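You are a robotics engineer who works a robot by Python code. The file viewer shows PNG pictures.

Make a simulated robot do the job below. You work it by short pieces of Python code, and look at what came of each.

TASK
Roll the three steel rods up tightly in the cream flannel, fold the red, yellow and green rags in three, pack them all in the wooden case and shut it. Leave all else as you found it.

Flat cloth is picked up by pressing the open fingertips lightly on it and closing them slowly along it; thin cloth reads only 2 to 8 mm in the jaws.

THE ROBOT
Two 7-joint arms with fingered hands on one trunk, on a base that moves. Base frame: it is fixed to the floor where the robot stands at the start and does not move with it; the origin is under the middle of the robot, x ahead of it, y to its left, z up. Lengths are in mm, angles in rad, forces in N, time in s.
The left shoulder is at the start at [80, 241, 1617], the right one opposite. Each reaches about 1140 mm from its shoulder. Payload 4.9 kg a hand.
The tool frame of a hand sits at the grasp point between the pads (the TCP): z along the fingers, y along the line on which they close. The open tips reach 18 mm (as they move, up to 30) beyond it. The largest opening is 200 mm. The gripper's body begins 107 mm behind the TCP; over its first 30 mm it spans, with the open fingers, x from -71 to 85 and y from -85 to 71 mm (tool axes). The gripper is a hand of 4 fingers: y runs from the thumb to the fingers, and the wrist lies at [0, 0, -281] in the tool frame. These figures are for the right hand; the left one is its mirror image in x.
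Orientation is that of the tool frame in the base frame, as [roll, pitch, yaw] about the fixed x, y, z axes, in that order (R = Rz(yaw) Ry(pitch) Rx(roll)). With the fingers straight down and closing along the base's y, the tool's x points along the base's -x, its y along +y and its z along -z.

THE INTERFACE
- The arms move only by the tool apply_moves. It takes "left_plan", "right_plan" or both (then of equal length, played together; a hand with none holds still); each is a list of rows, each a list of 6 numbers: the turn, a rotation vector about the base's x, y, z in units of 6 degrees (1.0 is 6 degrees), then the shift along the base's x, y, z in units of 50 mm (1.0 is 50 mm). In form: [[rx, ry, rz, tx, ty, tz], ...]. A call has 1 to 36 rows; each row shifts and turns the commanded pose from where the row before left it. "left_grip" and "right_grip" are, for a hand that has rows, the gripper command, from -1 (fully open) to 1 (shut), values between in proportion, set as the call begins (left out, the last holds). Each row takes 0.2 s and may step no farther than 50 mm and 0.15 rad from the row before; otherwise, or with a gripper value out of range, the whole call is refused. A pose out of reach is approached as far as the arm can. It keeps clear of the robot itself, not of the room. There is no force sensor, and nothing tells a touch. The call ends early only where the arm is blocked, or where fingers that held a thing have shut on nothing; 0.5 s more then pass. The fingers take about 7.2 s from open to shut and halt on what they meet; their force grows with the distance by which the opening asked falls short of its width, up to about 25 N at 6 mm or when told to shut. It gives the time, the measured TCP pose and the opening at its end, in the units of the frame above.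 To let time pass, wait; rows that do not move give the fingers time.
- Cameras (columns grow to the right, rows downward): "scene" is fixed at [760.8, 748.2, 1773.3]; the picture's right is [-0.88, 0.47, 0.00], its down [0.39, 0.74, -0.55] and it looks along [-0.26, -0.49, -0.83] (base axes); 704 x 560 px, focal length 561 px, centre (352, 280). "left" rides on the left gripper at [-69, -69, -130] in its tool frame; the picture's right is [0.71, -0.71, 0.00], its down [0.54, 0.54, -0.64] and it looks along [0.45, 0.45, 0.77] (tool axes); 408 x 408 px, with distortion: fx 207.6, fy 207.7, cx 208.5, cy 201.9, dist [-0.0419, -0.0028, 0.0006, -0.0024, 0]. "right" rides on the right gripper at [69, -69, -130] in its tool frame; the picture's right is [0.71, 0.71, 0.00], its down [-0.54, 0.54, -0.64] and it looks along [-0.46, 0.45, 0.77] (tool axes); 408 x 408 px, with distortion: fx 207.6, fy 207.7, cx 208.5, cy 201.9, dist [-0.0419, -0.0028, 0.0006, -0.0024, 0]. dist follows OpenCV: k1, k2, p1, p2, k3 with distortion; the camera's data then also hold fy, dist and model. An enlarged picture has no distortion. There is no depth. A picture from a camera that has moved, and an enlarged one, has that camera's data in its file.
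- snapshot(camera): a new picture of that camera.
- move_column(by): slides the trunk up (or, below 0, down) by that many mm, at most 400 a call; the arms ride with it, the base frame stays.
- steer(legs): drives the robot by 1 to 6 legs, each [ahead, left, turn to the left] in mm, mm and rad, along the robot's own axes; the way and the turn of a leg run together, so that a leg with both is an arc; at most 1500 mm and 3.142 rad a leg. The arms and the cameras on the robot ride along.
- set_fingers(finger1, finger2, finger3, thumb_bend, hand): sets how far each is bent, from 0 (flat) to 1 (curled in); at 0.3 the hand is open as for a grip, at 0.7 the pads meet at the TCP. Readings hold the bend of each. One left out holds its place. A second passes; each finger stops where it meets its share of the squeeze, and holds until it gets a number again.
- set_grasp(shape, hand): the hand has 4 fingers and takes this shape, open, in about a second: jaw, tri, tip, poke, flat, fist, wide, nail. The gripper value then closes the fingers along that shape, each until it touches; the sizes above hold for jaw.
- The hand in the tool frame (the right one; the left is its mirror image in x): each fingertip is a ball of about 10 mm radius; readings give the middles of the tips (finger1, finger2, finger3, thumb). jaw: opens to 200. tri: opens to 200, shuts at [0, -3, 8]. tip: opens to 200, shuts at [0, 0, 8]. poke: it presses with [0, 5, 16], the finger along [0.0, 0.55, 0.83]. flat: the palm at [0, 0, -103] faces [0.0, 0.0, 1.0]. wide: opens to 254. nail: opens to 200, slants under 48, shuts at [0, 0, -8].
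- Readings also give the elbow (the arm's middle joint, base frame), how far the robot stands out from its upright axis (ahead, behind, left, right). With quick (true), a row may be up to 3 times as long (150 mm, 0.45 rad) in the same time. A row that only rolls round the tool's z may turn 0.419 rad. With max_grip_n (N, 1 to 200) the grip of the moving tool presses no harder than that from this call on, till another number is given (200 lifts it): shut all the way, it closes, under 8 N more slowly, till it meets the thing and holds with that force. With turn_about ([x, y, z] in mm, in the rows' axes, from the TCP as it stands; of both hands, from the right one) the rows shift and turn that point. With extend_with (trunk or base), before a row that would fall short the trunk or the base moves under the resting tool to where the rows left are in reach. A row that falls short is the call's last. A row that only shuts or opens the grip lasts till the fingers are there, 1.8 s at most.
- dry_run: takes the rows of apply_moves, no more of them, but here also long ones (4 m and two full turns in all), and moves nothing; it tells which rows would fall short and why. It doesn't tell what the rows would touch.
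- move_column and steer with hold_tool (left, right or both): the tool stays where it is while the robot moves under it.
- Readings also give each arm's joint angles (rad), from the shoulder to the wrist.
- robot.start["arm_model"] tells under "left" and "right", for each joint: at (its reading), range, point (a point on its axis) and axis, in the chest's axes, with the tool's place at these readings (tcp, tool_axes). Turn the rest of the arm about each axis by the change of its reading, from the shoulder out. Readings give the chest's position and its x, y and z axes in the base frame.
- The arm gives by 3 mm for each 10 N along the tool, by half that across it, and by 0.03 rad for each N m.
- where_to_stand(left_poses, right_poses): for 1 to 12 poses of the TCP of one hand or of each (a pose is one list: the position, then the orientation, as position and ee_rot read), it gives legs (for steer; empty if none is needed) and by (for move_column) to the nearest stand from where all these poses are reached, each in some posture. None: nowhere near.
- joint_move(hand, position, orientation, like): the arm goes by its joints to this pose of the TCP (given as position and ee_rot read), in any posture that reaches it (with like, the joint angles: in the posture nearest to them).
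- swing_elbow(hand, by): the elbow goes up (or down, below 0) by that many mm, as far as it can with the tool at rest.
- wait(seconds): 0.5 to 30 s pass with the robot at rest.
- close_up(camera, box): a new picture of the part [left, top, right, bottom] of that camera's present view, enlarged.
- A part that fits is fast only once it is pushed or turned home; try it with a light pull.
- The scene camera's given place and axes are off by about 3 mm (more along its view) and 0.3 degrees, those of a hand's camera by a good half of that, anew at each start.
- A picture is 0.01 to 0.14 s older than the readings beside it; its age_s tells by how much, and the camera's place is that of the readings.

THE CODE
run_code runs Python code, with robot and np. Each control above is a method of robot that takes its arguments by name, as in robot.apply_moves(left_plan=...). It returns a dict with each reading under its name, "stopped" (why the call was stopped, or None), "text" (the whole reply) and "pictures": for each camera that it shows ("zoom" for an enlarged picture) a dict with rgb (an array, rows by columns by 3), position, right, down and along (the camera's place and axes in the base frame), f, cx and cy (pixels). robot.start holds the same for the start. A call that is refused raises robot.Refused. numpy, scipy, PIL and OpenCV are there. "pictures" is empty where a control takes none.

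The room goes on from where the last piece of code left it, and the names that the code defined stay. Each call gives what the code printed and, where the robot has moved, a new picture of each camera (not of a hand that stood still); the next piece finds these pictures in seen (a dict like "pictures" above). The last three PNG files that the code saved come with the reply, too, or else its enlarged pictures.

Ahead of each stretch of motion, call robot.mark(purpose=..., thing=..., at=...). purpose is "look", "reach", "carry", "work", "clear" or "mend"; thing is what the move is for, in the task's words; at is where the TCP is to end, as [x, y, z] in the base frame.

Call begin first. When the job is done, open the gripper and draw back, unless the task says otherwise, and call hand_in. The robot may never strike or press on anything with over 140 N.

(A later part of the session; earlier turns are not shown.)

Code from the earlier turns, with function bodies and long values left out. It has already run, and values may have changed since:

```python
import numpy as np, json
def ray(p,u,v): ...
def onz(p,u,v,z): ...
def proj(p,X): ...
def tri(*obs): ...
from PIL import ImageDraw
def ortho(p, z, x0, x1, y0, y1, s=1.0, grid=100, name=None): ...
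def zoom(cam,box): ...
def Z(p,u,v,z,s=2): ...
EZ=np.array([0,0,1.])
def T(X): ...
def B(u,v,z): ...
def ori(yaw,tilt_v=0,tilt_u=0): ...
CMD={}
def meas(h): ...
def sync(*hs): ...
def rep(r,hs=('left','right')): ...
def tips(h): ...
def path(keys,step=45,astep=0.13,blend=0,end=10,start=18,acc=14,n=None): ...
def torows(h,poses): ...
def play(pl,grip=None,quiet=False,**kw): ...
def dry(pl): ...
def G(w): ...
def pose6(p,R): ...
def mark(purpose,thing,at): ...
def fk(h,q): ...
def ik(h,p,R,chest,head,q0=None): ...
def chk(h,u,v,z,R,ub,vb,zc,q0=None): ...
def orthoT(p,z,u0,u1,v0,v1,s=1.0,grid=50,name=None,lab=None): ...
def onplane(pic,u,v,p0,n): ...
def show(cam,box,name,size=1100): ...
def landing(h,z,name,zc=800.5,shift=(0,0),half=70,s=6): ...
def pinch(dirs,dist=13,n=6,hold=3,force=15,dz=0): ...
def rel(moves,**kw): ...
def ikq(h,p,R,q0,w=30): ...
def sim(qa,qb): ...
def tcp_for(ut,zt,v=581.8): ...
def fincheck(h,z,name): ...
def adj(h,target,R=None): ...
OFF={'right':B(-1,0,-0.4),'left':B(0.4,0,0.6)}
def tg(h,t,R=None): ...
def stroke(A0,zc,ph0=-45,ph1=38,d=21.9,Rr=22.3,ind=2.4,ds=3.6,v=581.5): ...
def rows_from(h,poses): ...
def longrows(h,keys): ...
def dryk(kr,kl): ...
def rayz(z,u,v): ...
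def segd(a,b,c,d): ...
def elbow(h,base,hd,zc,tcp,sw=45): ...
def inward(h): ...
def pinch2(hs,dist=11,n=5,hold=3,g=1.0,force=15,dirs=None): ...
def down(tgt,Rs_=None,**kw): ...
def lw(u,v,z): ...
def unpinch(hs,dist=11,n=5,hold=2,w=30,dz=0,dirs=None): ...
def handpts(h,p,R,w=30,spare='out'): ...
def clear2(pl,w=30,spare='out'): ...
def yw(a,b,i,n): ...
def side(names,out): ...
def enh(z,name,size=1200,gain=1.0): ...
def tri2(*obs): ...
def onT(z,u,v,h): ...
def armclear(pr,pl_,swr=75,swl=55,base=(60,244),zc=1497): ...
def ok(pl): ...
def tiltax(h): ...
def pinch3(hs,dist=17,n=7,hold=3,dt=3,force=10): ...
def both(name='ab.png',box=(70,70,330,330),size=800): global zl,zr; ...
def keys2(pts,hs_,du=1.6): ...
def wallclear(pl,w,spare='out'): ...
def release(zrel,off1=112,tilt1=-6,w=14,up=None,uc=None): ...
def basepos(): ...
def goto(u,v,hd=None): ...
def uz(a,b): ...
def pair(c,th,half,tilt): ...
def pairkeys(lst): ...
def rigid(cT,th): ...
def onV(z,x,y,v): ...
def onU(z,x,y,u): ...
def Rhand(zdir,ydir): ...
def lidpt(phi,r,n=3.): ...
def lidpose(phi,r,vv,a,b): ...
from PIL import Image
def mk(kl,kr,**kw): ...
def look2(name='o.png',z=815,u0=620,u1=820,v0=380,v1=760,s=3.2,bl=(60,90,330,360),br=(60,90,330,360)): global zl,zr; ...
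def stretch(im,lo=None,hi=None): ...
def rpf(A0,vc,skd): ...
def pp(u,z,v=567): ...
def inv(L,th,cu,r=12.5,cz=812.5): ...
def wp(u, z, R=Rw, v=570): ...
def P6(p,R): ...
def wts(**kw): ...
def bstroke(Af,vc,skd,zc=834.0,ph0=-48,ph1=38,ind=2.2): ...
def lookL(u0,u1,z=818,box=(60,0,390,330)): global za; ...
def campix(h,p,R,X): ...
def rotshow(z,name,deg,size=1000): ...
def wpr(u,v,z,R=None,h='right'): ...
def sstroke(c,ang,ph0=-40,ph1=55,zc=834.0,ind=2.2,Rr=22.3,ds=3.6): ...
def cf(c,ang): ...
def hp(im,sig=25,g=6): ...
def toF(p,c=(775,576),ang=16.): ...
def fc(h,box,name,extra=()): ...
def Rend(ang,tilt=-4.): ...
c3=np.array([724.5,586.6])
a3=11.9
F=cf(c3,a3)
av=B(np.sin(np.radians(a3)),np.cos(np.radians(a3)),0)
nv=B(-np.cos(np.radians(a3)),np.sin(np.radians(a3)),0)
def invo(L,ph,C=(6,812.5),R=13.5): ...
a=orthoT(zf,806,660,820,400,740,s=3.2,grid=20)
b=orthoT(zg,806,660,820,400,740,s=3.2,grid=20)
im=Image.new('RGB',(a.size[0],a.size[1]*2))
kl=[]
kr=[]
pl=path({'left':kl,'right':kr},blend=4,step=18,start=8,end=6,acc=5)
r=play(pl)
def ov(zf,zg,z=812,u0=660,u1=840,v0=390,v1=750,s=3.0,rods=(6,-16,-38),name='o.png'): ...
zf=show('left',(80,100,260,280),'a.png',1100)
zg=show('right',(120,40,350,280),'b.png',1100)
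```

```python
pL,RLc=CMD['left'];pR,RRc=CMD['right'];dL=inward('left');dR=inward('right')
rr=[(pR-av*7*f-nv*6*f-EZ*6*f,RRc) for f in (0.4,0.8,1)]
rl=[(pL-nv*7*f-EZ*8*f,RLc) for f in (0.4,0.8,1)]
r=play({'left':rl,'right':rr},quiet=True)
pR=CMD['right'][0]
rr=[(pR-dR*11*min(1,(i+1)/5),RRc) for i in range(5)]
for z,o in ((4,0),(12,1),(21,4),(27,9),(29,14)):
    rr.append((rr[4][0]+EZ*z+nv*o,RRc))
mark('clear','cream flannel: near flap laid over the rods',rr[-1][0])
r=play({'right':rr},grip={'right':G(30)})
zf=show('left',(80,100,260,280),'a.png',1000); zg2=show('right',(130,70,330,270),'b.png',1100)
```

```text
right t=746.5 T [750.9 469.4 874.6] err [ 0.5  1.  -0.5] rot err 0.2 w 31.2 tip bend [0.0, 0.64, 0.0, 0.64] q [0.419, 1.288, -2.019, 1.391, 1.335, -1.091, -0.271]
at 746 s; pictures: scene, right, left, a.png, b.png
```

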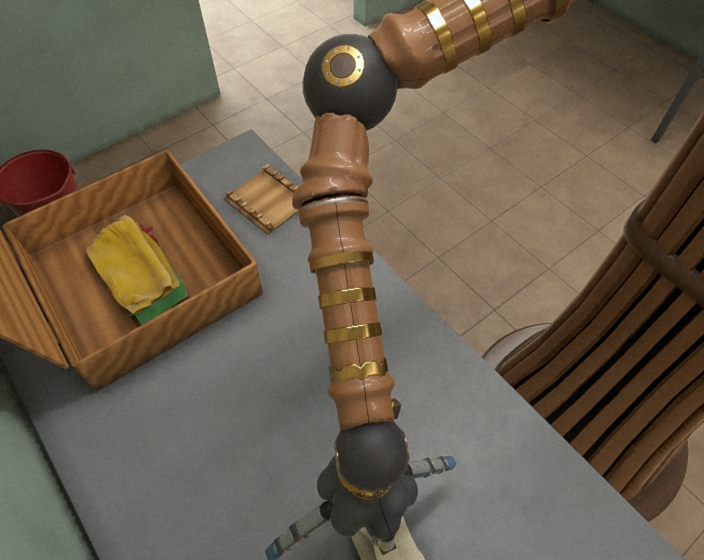

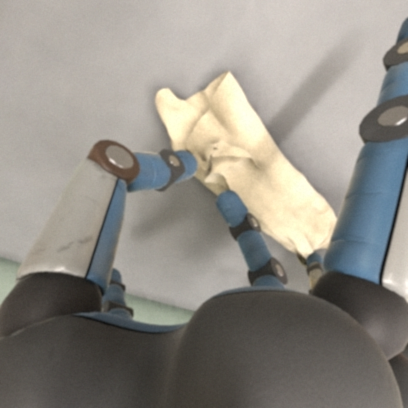

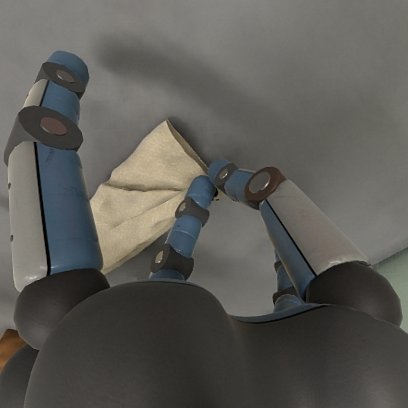

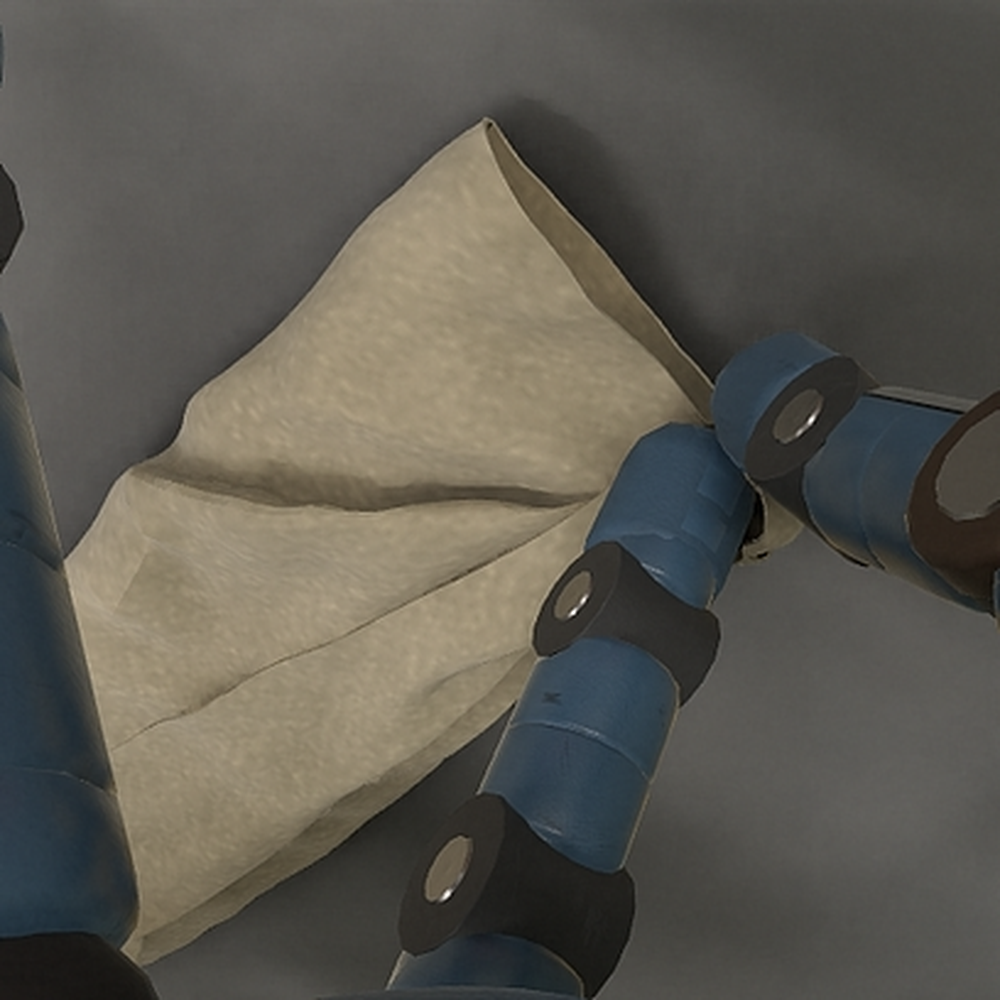

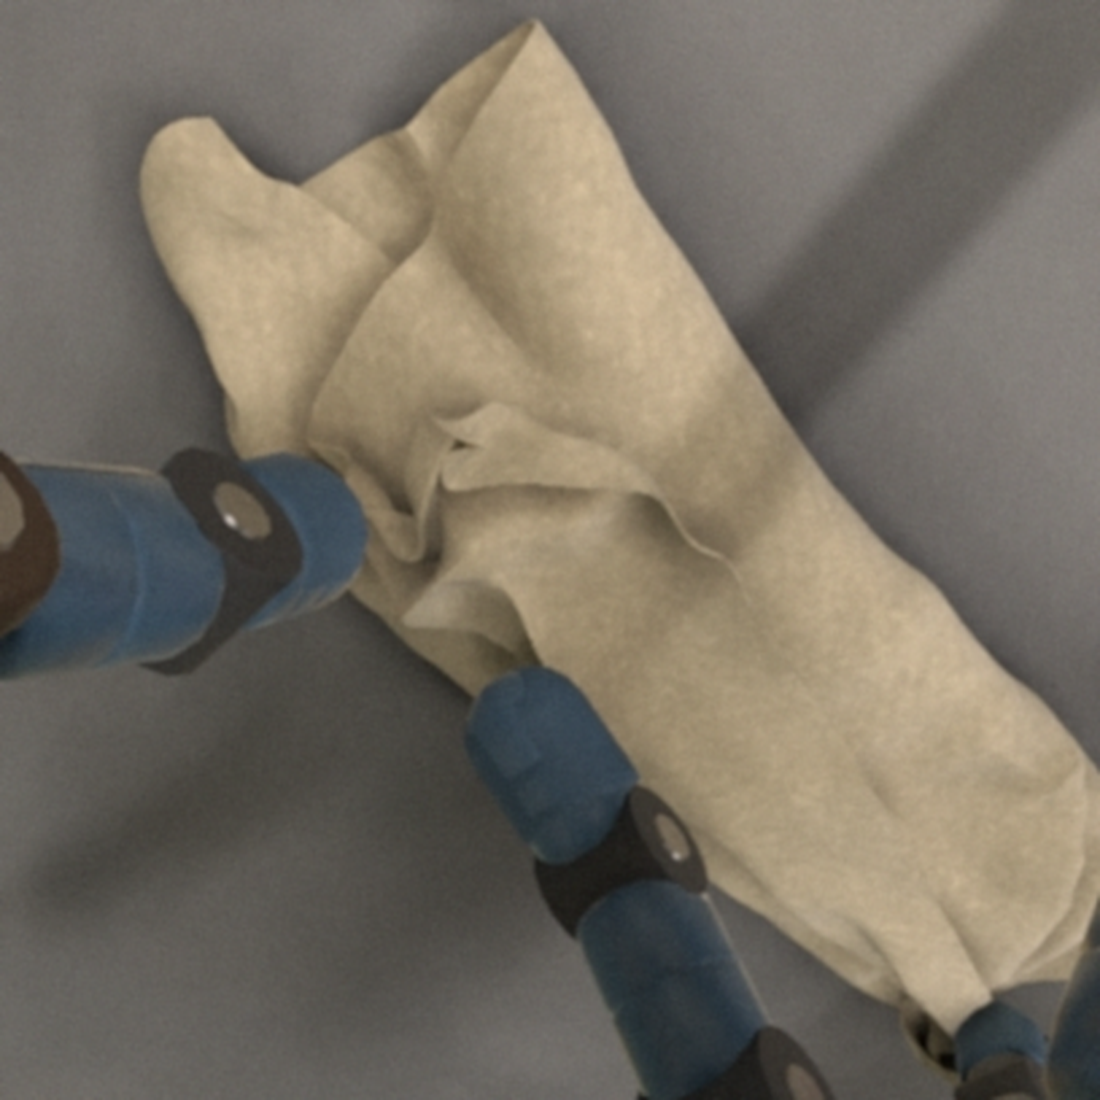

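```python
for nm,p in (('tip',(437,420)),('c',(495,404)),('hemtip',(447,487)),('m',(640,468)),('e',(722,556)),('fold',(500,575)),('loop',(412,558)),('pt',(405,622))):
    print(nm,[ (z,toF(onT(zg2,*p,z),c3,a3).tolist()) for z in (826,834,842)])
zs=show('scene',(330,490,450,560),'s.png',1000)
ov(zf,zg2,z=828,s=3.0,rods=(-9,-31,-53))
zq=show('left',(0,170,150,330),'c.png',900)
```

```text
tip [(826, [-36.7, -120.3]), (834, [-34.2, -122.9]), (842, [-31.6, -125.5])]
c [(826, [-27.7, -115.4]), (834, [-25.5, -118.2]), (842, [-23.4, -121.0])]
hemtip [(826, [-44.4, -110.0]), (834, [-41.5, -113.1]), (842, [-38.6, -116.1])]
m [(826, [-17.5, -88.6]), (834, [-15.9, -92.6]), (842, [-14.2, -96.6])]
e [(826, [-17.8, -63.4]), (834, [-16.1, -68.5]), (842, [-14.4, -73.7])]
fold [(826, [-50.1, -89.7]), (834, [-47.0, -93.7]), (842, [-43.9, -97.6])]
loop [(826, [-59.3, -104.1]), (834, [-55.8, -107.4]), (842, [-52.2, -110.8])]
pt [(826, [-70.7, -94.9]), (834, [-66.6, -98.6]), (842, [-62.6, -102.4])]
at 746 s; pictures: s.png, o.png, c.png
```

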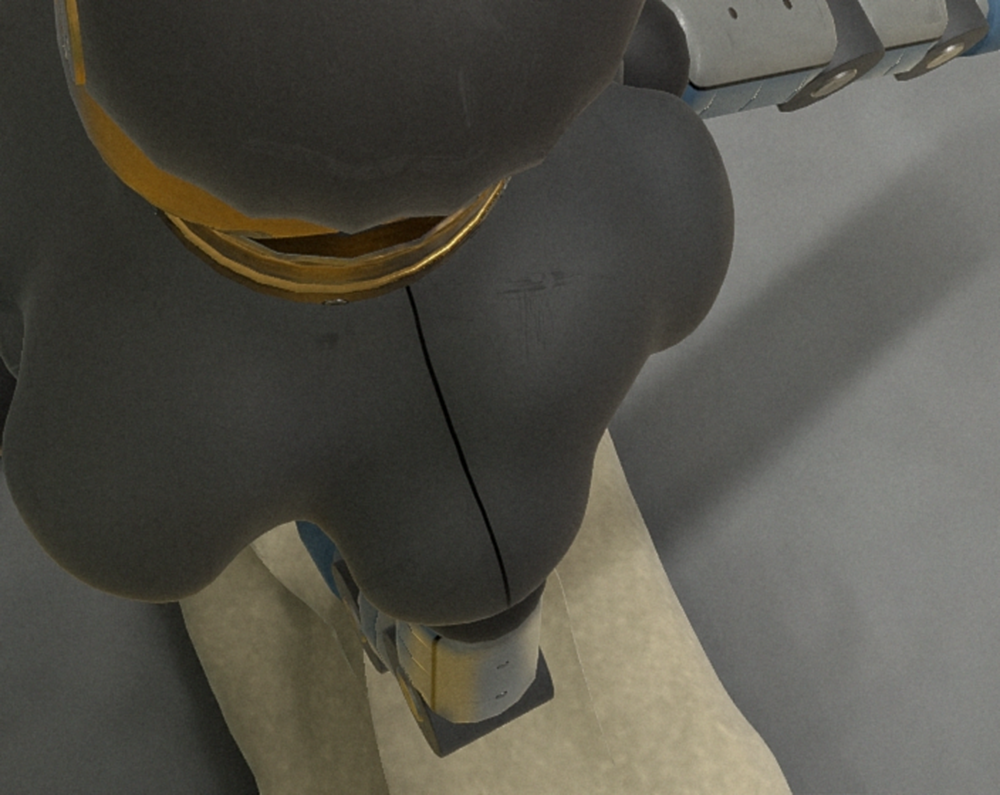

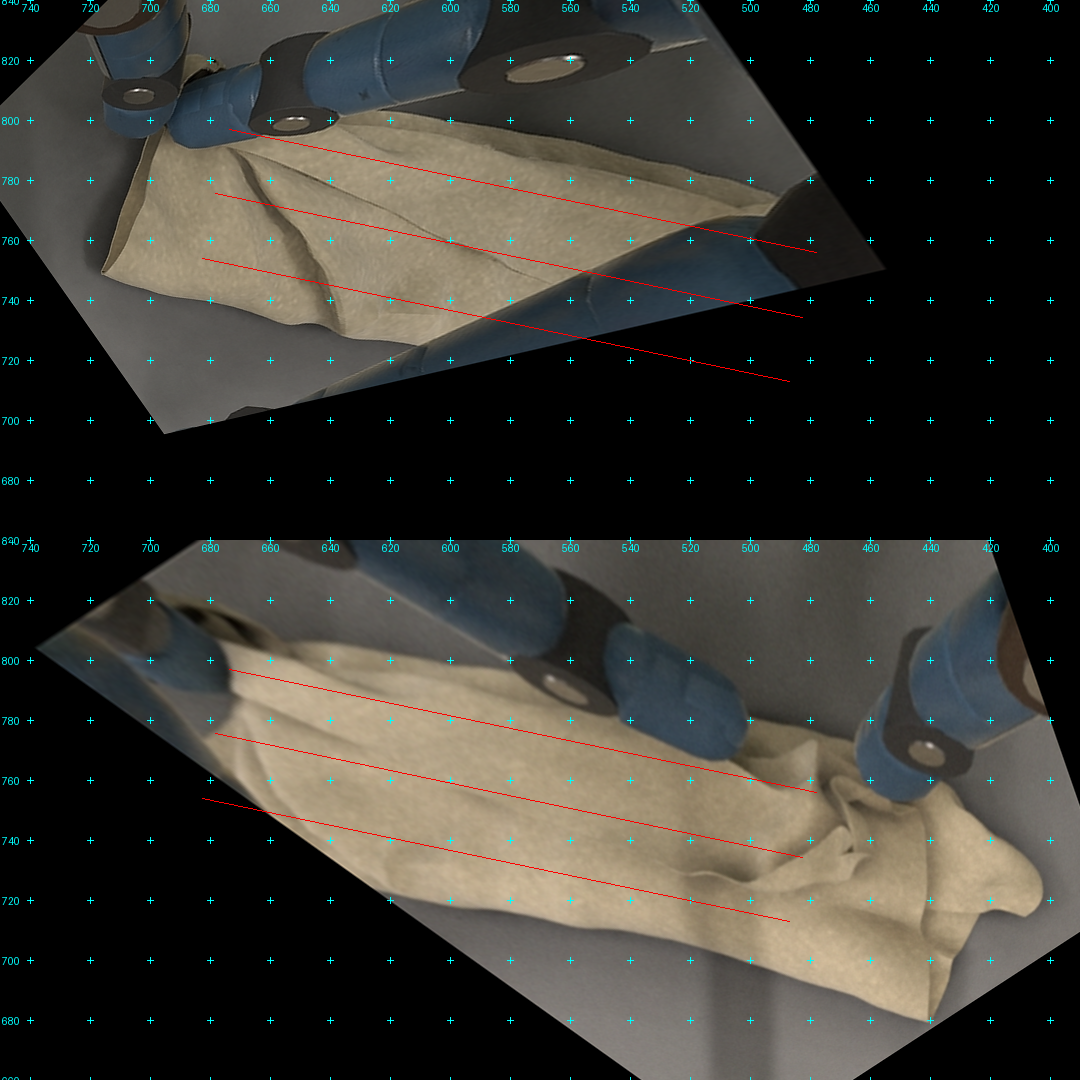

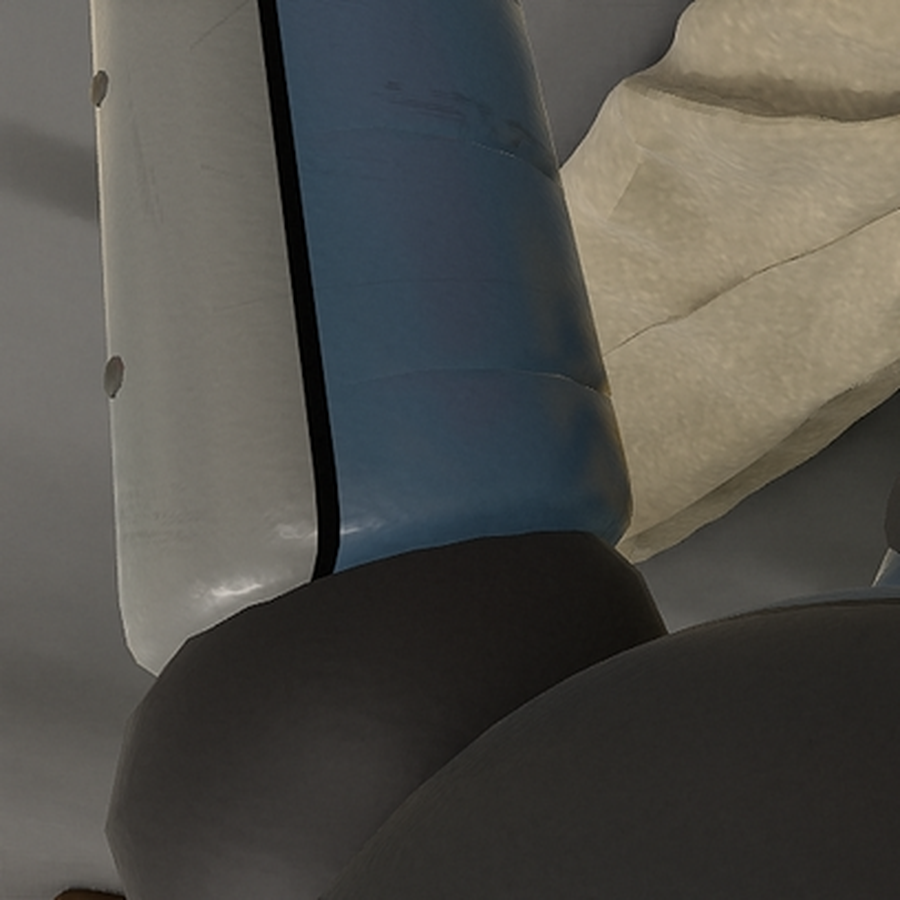

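```python
OFF['right']=meas('right')[0]-CMD['right'][0]
RR=ori(-12)
kr=[tg('right',F(-32,-72,872),RR),tg('right',F(-28,-56,862),RR),tg('right',F(-28,-56,854),RR)]
pl=path({'right':kr},blend=4,step=18,start=10,end=4,acc=6)
print(len(pl['right']),ok(pl),clear2(pl,34,'in'))
mark('mend','cream flannel: turn its folded-back end over',B(*F(-28,-56,843)))
if min(clear2(pl,34,'in'))>=12:
    r=play(pl,grip={'right':G(34)})
    zg3=show('right',(130,70,330,270),'a.png',1100); landing('right',zg3,'b.png',zc=829,half=60,s=7)
    print(np.round(tips('right'),1))
```

```text
6 True [74, 61, 48, 37, 32, 32]
right t=748.0 T [739.9 526.4 853.6] err [-0.   1.3 -0.9] rot err 0.2 w 34.8 tip bend [0.0, 0.64, 0.0, 0.63] q [0.309, 1.244, -2.002, 1.321, 1.318, -1.089, -0.218]
[[598.2 556.1 865.4]
 [744.2 551.  845.7]
 [882.7 496.1 867.6]
 [734.6 501.4 845.6]]
at 748 s; pictures: scene, right, a.png, b.png
```

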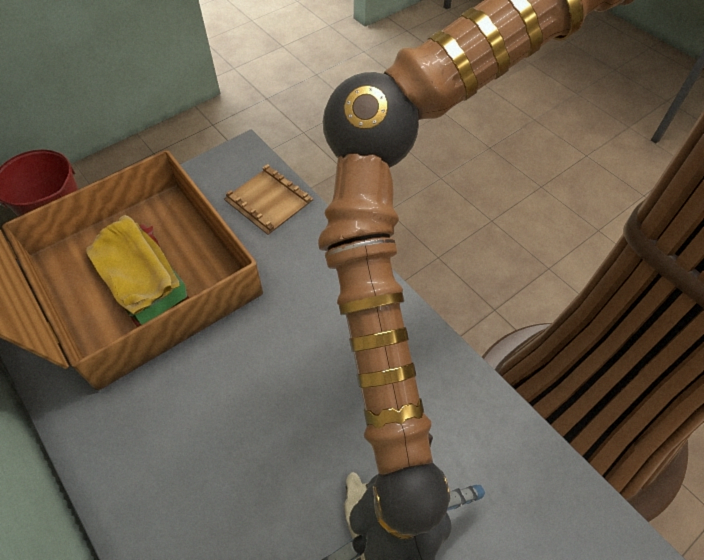

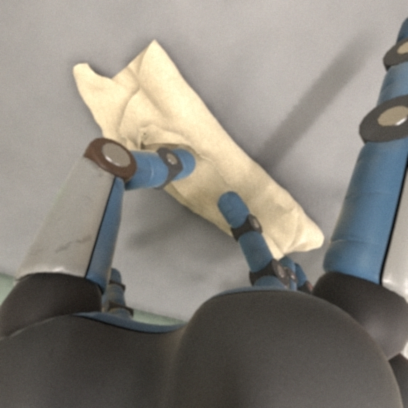

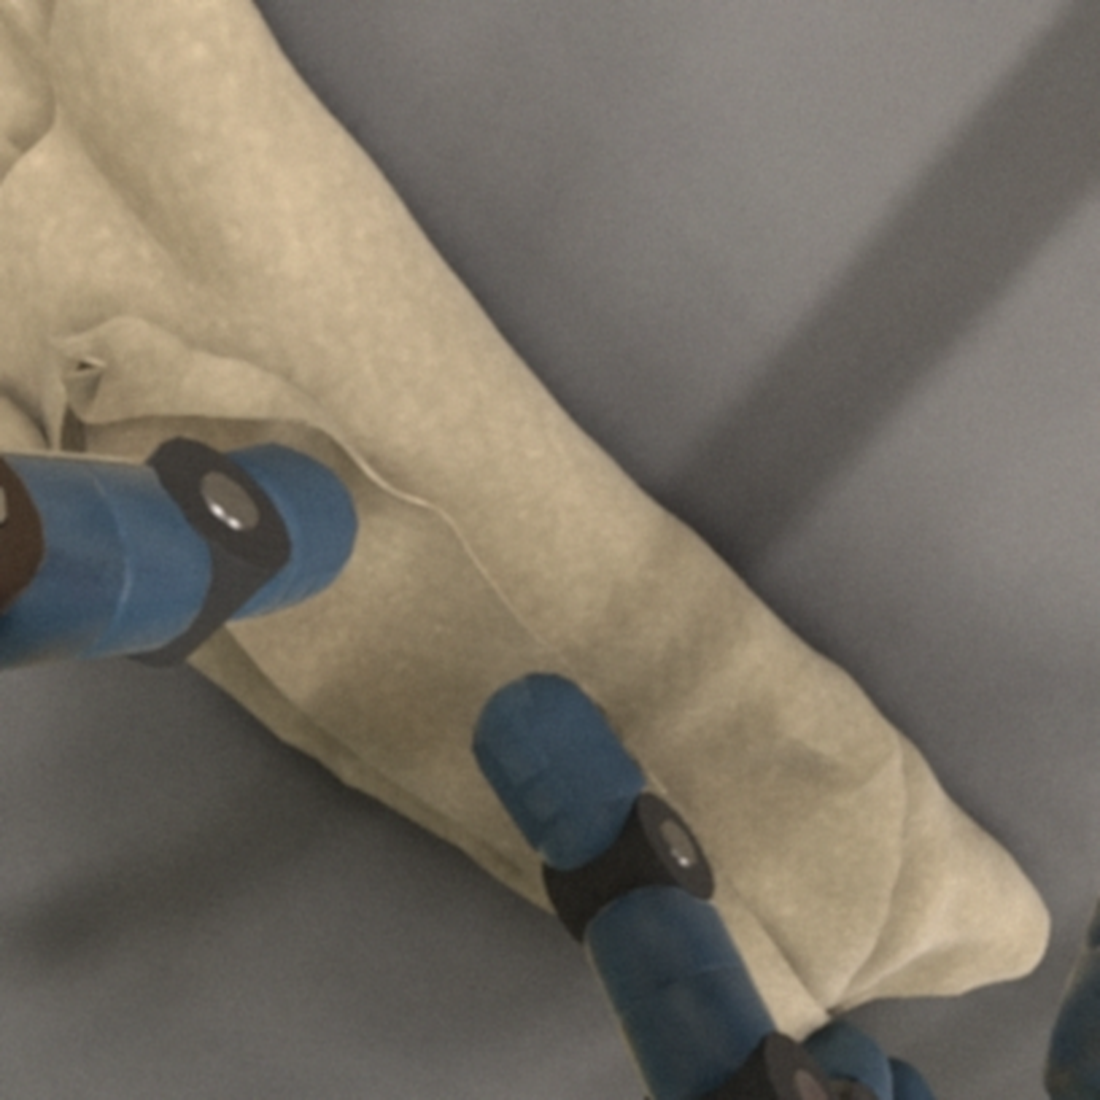

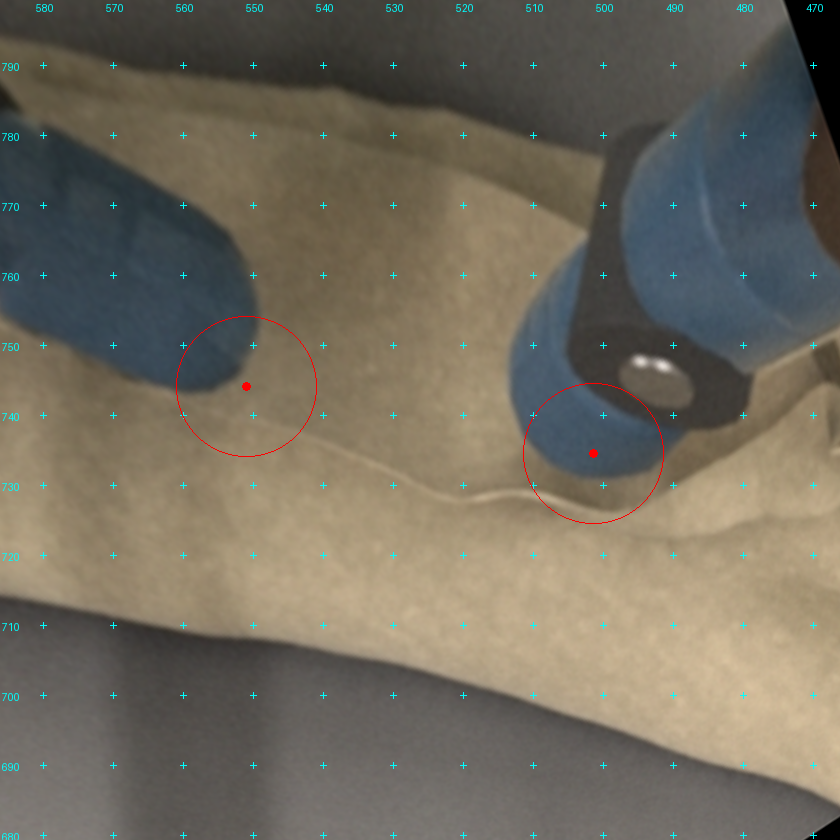

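```python
for nm,p1,p2 in (('e',(722,556),(438,508)),('c',(495,404),(130,318)),('tip',(437,420),(52,340)),('hemtip',(447,487),(85,420))):
    q,e=tri2((zg2,*p1),(zg3,*p2)); print(nm,q,e,toF(q,c3,a3))
OFF['right']=meas('right')[0]-CMD['right'][0]
r=play(path({'right':[tg('right',F(-31.5,-56,849),RR),tg('right',F(-31.5,-56,842.5),RR)]},n=3,step=7,start=5,end=2,acc=3))
print(np.round(tips('right')[[1,3]],1))
zg4=show('right',(150,110,290,250),'a.png',900)
```

```text
e [729.3 521.5 825. ] [0.1, 0.1] [-18.1 -62.7]
c [727.4 467.7 827. ] [0.0, 0.0] [ -27.4 -115.7]
tip [733.6 459.9 832.2] [0.3, 0.3] [ -35.  -122.1]
hemtip [743.  468.2 831.2] [0.0, 0.0] [ -42.5 -112. ]
right t=748.9 T [743.8 525.8 843. ] err [ 0.   1.8 -0.4] rot err 0.2 w 34.8 tip bend [0.0, 0.64, 0.0, 0.63] q [0.298, 1.225, -2.0, 1.285, 1.318, -1.079, -0.239]
[[748.1 550.4 835.1]
 [738.6 500.8 835. ]]
at 749 s; pictures: scene, right, a.png
```

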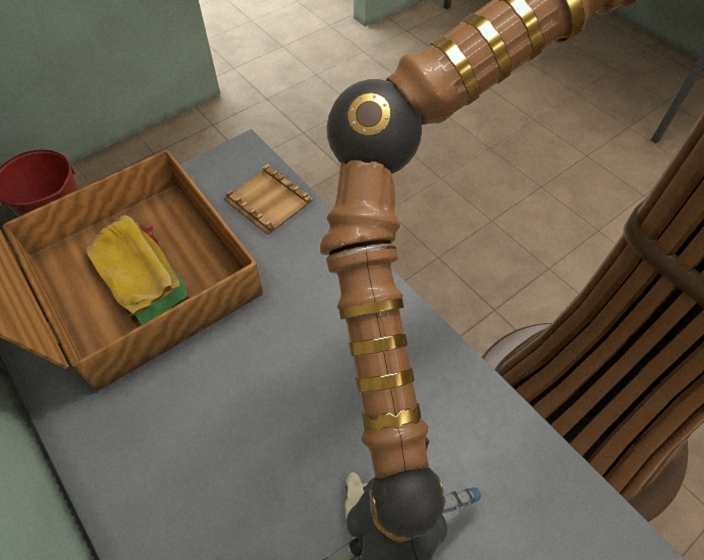

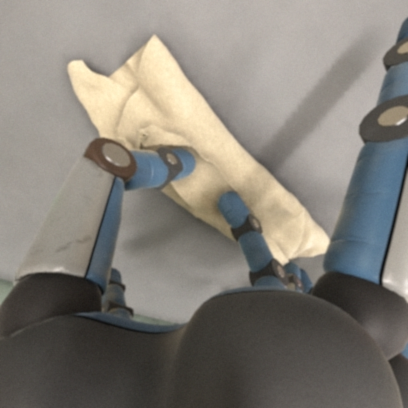

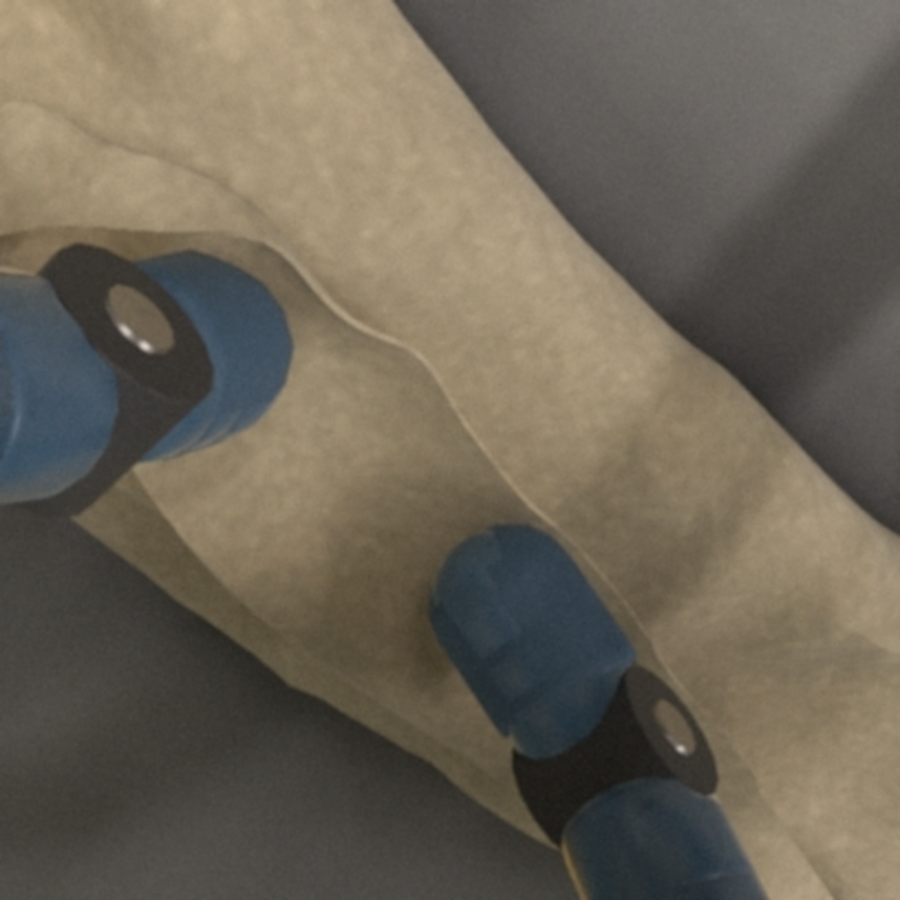

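```python
pR,RRc=CMD['right'];dR=inward('right')
rr=[(pR+dR*10*min(1,(i+1)/6)-EZ*1.3,RRc) for i in range(8)]
for z,o in ((3,0),(8,1),(13,3),(17,6)):
    rr.append((rr[7][0]+EZ*z-nv*o,RRc))
r=play({'right':rr},grip={'right':1.0},max_grip_n=14)
print(r['right_fingertips'])
zg4=show('right',(110,70,330,290),'a.png',1100); zf=show('left',(60,100,260,300),'b.png',1000)
```

```text
right t=751.8 T [751.7 534.5 858.7] err [-0.   1.9 -0.4] rot err 0.2 w 0.0 tip bend [0.21, 0.67, 0.2, 0.7] q [0.281, 1.25, -1.99, 1.279, 1.344, -1.089, -0.241]
[[123.5, -0.1, 3.2], [-0.8, 8.3, 12.2], [-125.0, 0.4, 1.0], [-0.7, -9.4, 11.8]]
at 752 s; pictures: scene, right, a.png, b.png
```

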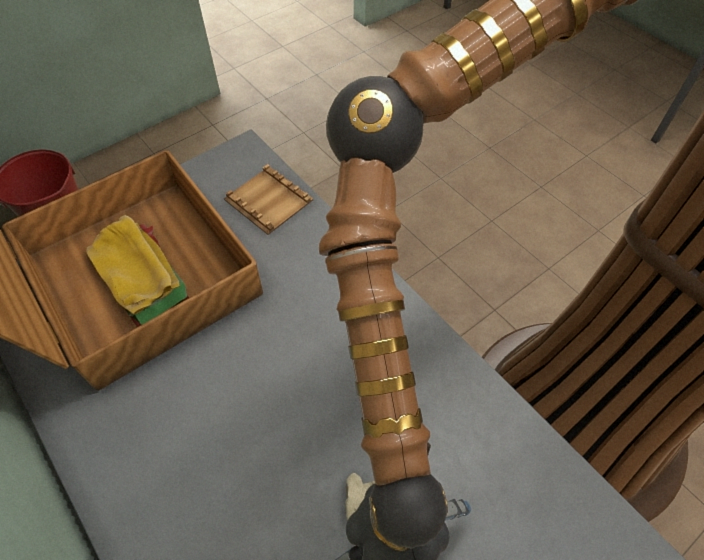

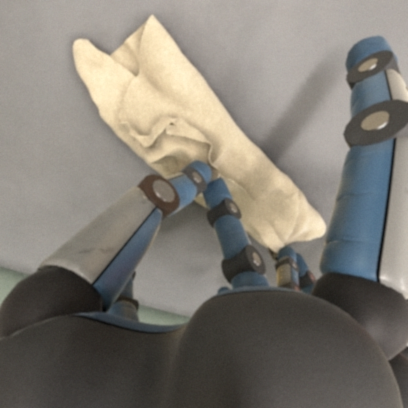

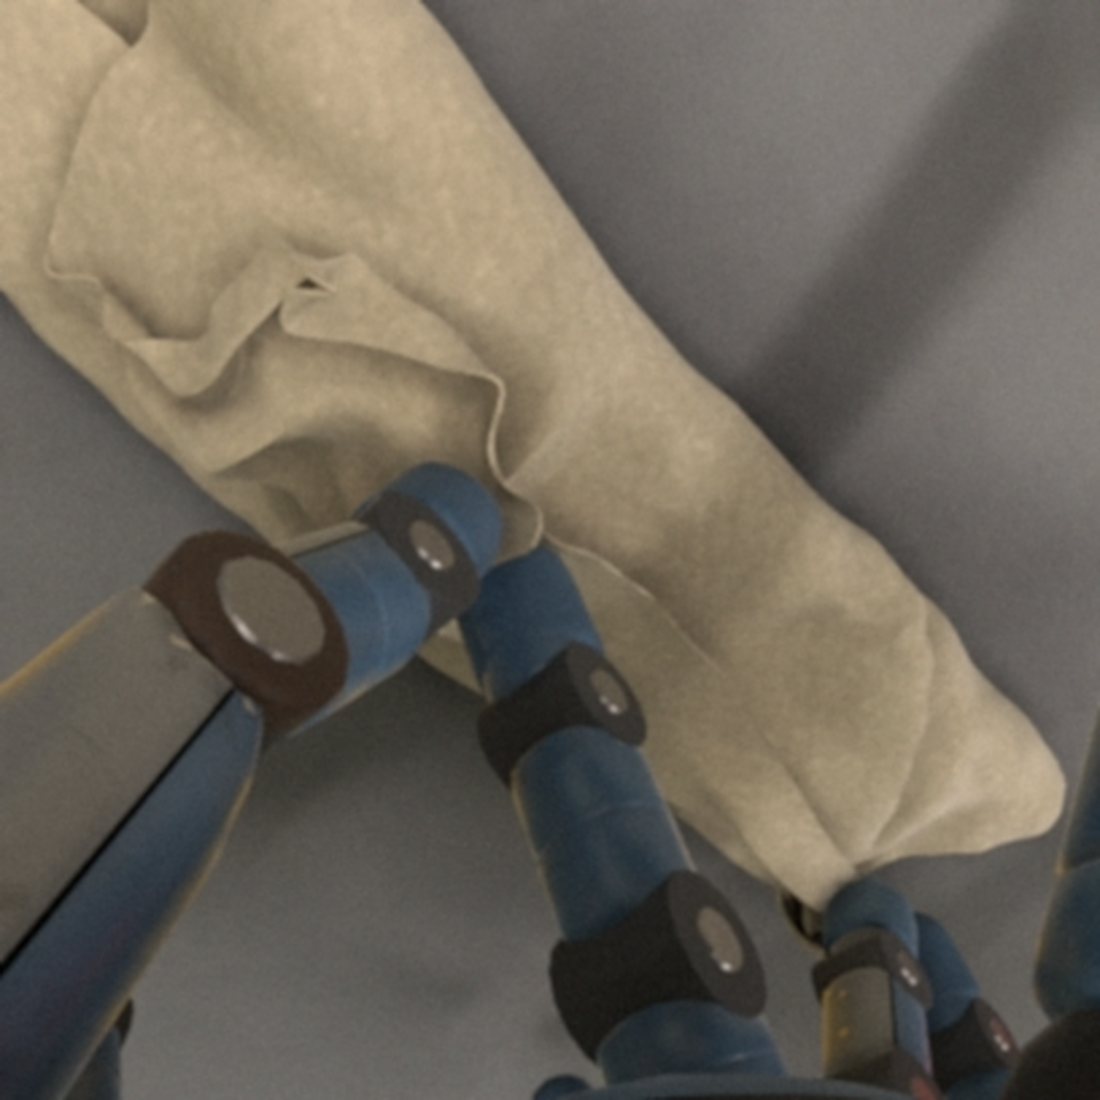

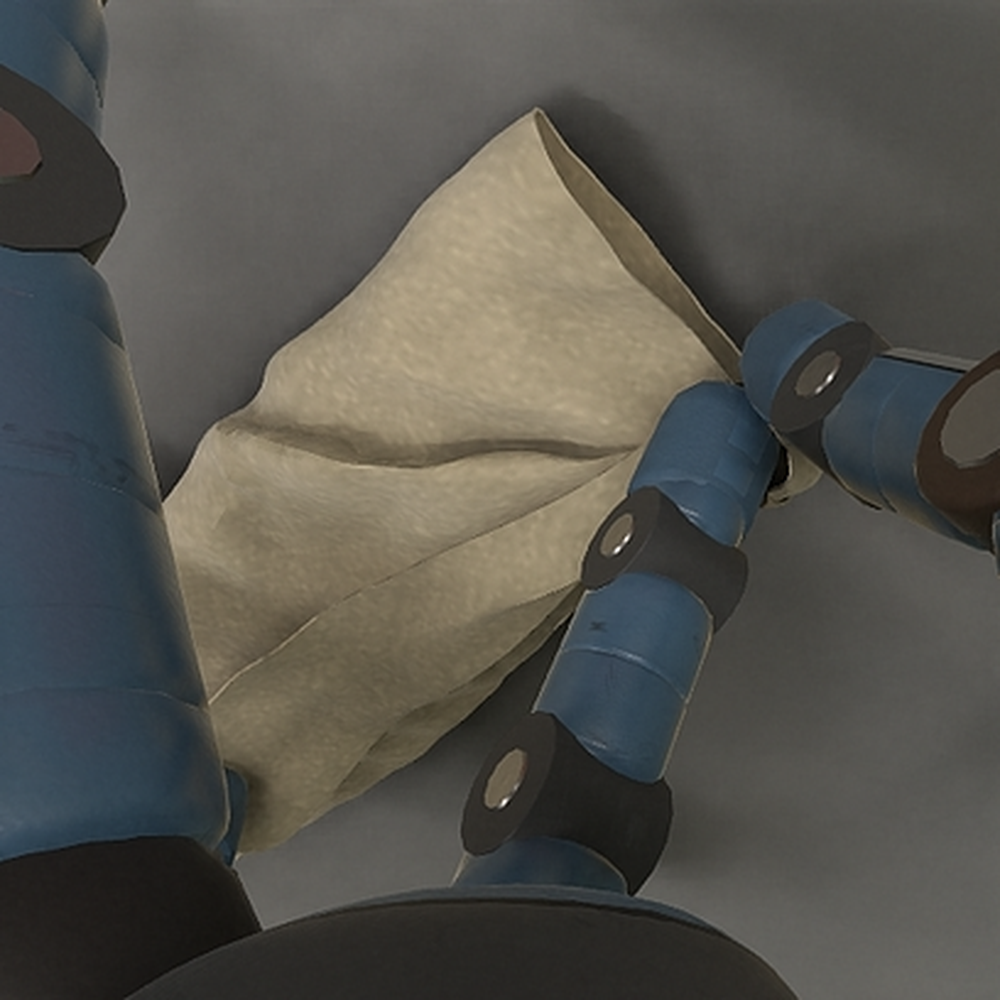

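```python
OFF['right']=meas('right')[0]-CMD['right'][0]
kr=[tg('right',F(-50,-50,867),RR),tg('right',F(-66,-54,866),RR),tg('right',F(-80,-57,856),RR)]
pl=path({'right':kr},blend=4,step=13,start=7,end=6,acc=4)
print(len(pl['right']),min(clear2(pl,4,'in')))
r=play(pl)
print(r['right_fingertips'])
zg5=show('right',(90,30,350,290),'a.png',1100); zf=show('left',(60,100,260,300),'b.png',1000)
```

```text
6 28
right t=753.4 T [791.9 513.9 855.9] err [ 0.9  1.6 -0.5] rot err 0.2 w 0.0 tip bend [0.26, 0.67, 0.27, 0.7] q [0.265, 1.23, -1.948, 1.141, 1.384, -1.096, -0.379]
[[115.7, 0.2, 5.3], [-0.8, 8.3, 12.2], [-115.0, 0.2, 6.4], [-0.7, -9.4, 11.8]]
at 753 s; pictures: scene, right, a.png, b.png
```

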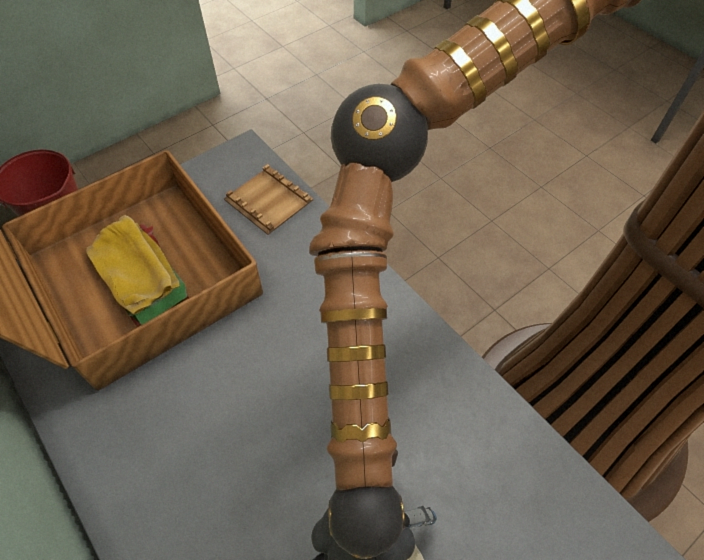

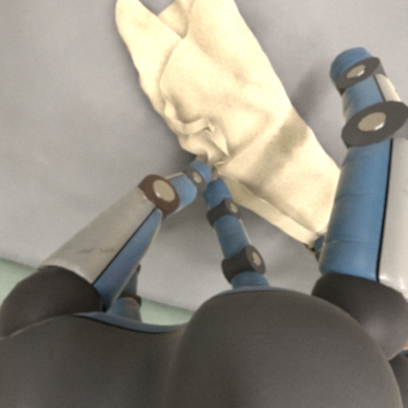

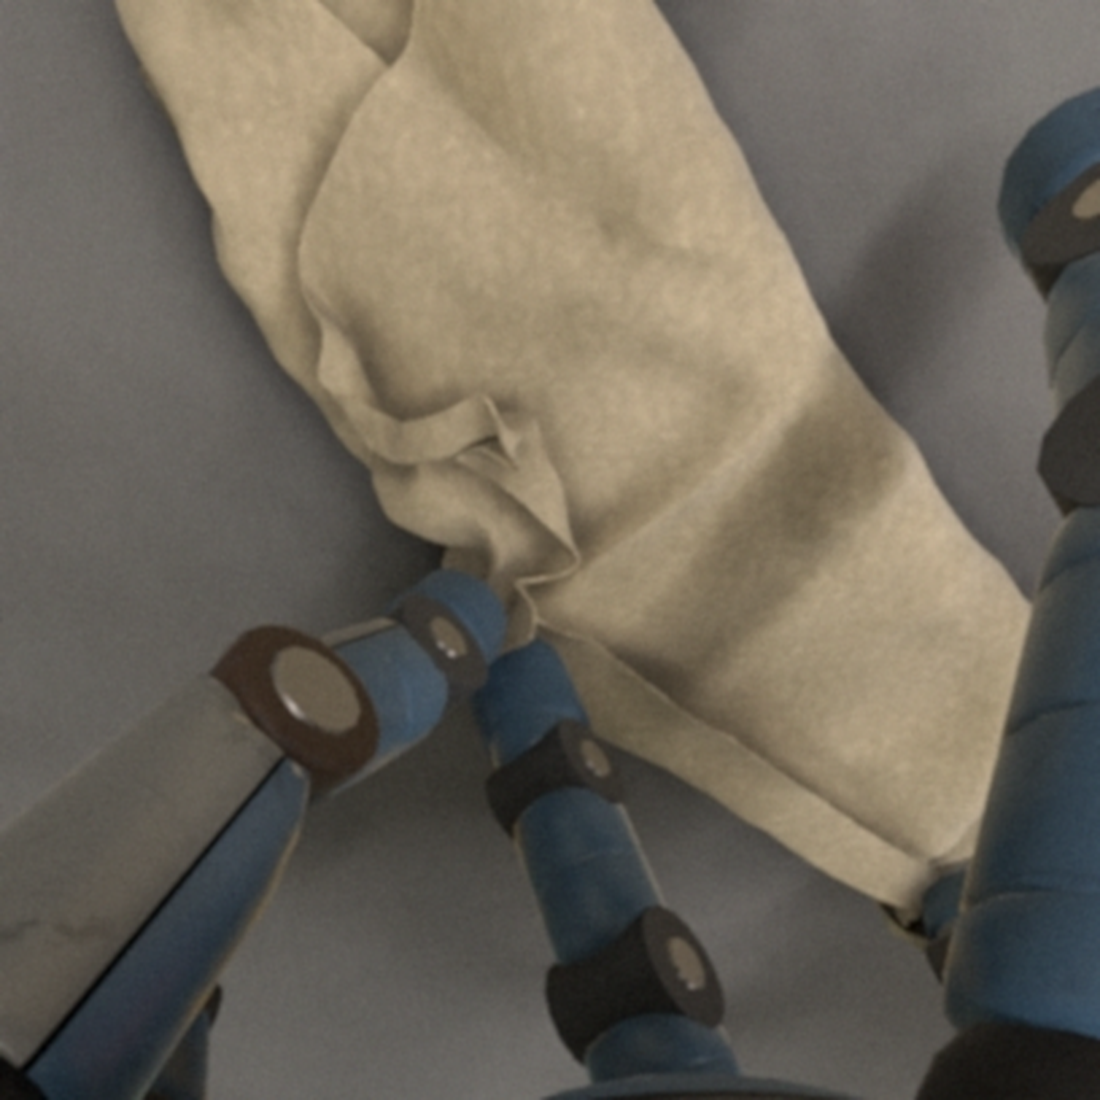

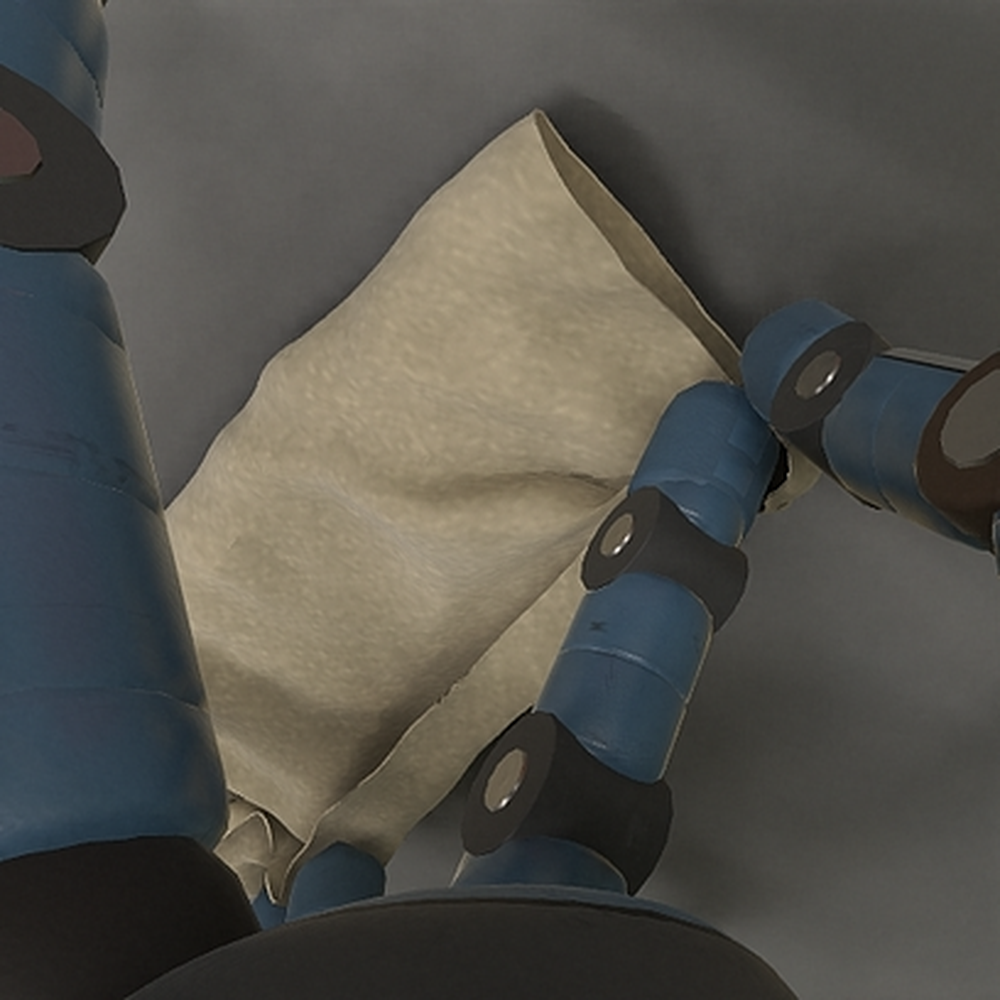

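```python
for h in ('left','right'): OFF[h]=meas(h)[0]-CMD[h][0]
print(toF(T(meas('left')[0]),c3,a3),T(meas('left')[0]).round(1))
kr=[tg('right',F(-85,-59,846),RR),tg('right',F(-85,-61,835),RR),tg('right',F(-81,-62,827),RR)]
kl=[tg('left',F(-62,120,839)),tg('left',F(-65,121,835)),tg('left',F(-67,122,830))]
pl=path({'right':kr,'left':kl},blend=3,step=10,start=7,end=4,acc=3)
print(len(pl['right']),min(clear2(pl,4,'in')))
r=play(pl)
zg5=show('right',(90,30,350,290),'a.png',1100); zf=show('left',(60,80,270,290),'b.png',1000)
ov(zf,zg5,z=815,s=3.0,rods=(-9,-31,-53))
```

```text
[-52.8 119.3] [800.8 692.5 842.5]
5 42
right t=754.8 T [790.5 509.5 827.4] err [ 0.4  1.8 -0.1] rot err 0.2 w 0.0 tip bend [0.26, 0.67, 0.27, 0.7] q [0.248, 1.196, -1.967, 1.084, 1.382, -1.058, -0.405]
left t=754.8 T [814.5 691.3 829.9] err [ 1.2 -0.9 -1.8] rot err 0.1 w 0.0 tip bend [0.26, 0.69, 0.26, 0.7] q [0.408, 1.22, -2.0, 1.094, 1.419, -1.037, -0.934]
at 755 s; pictures: scene, right, left, a.png, b.png, o.png
```

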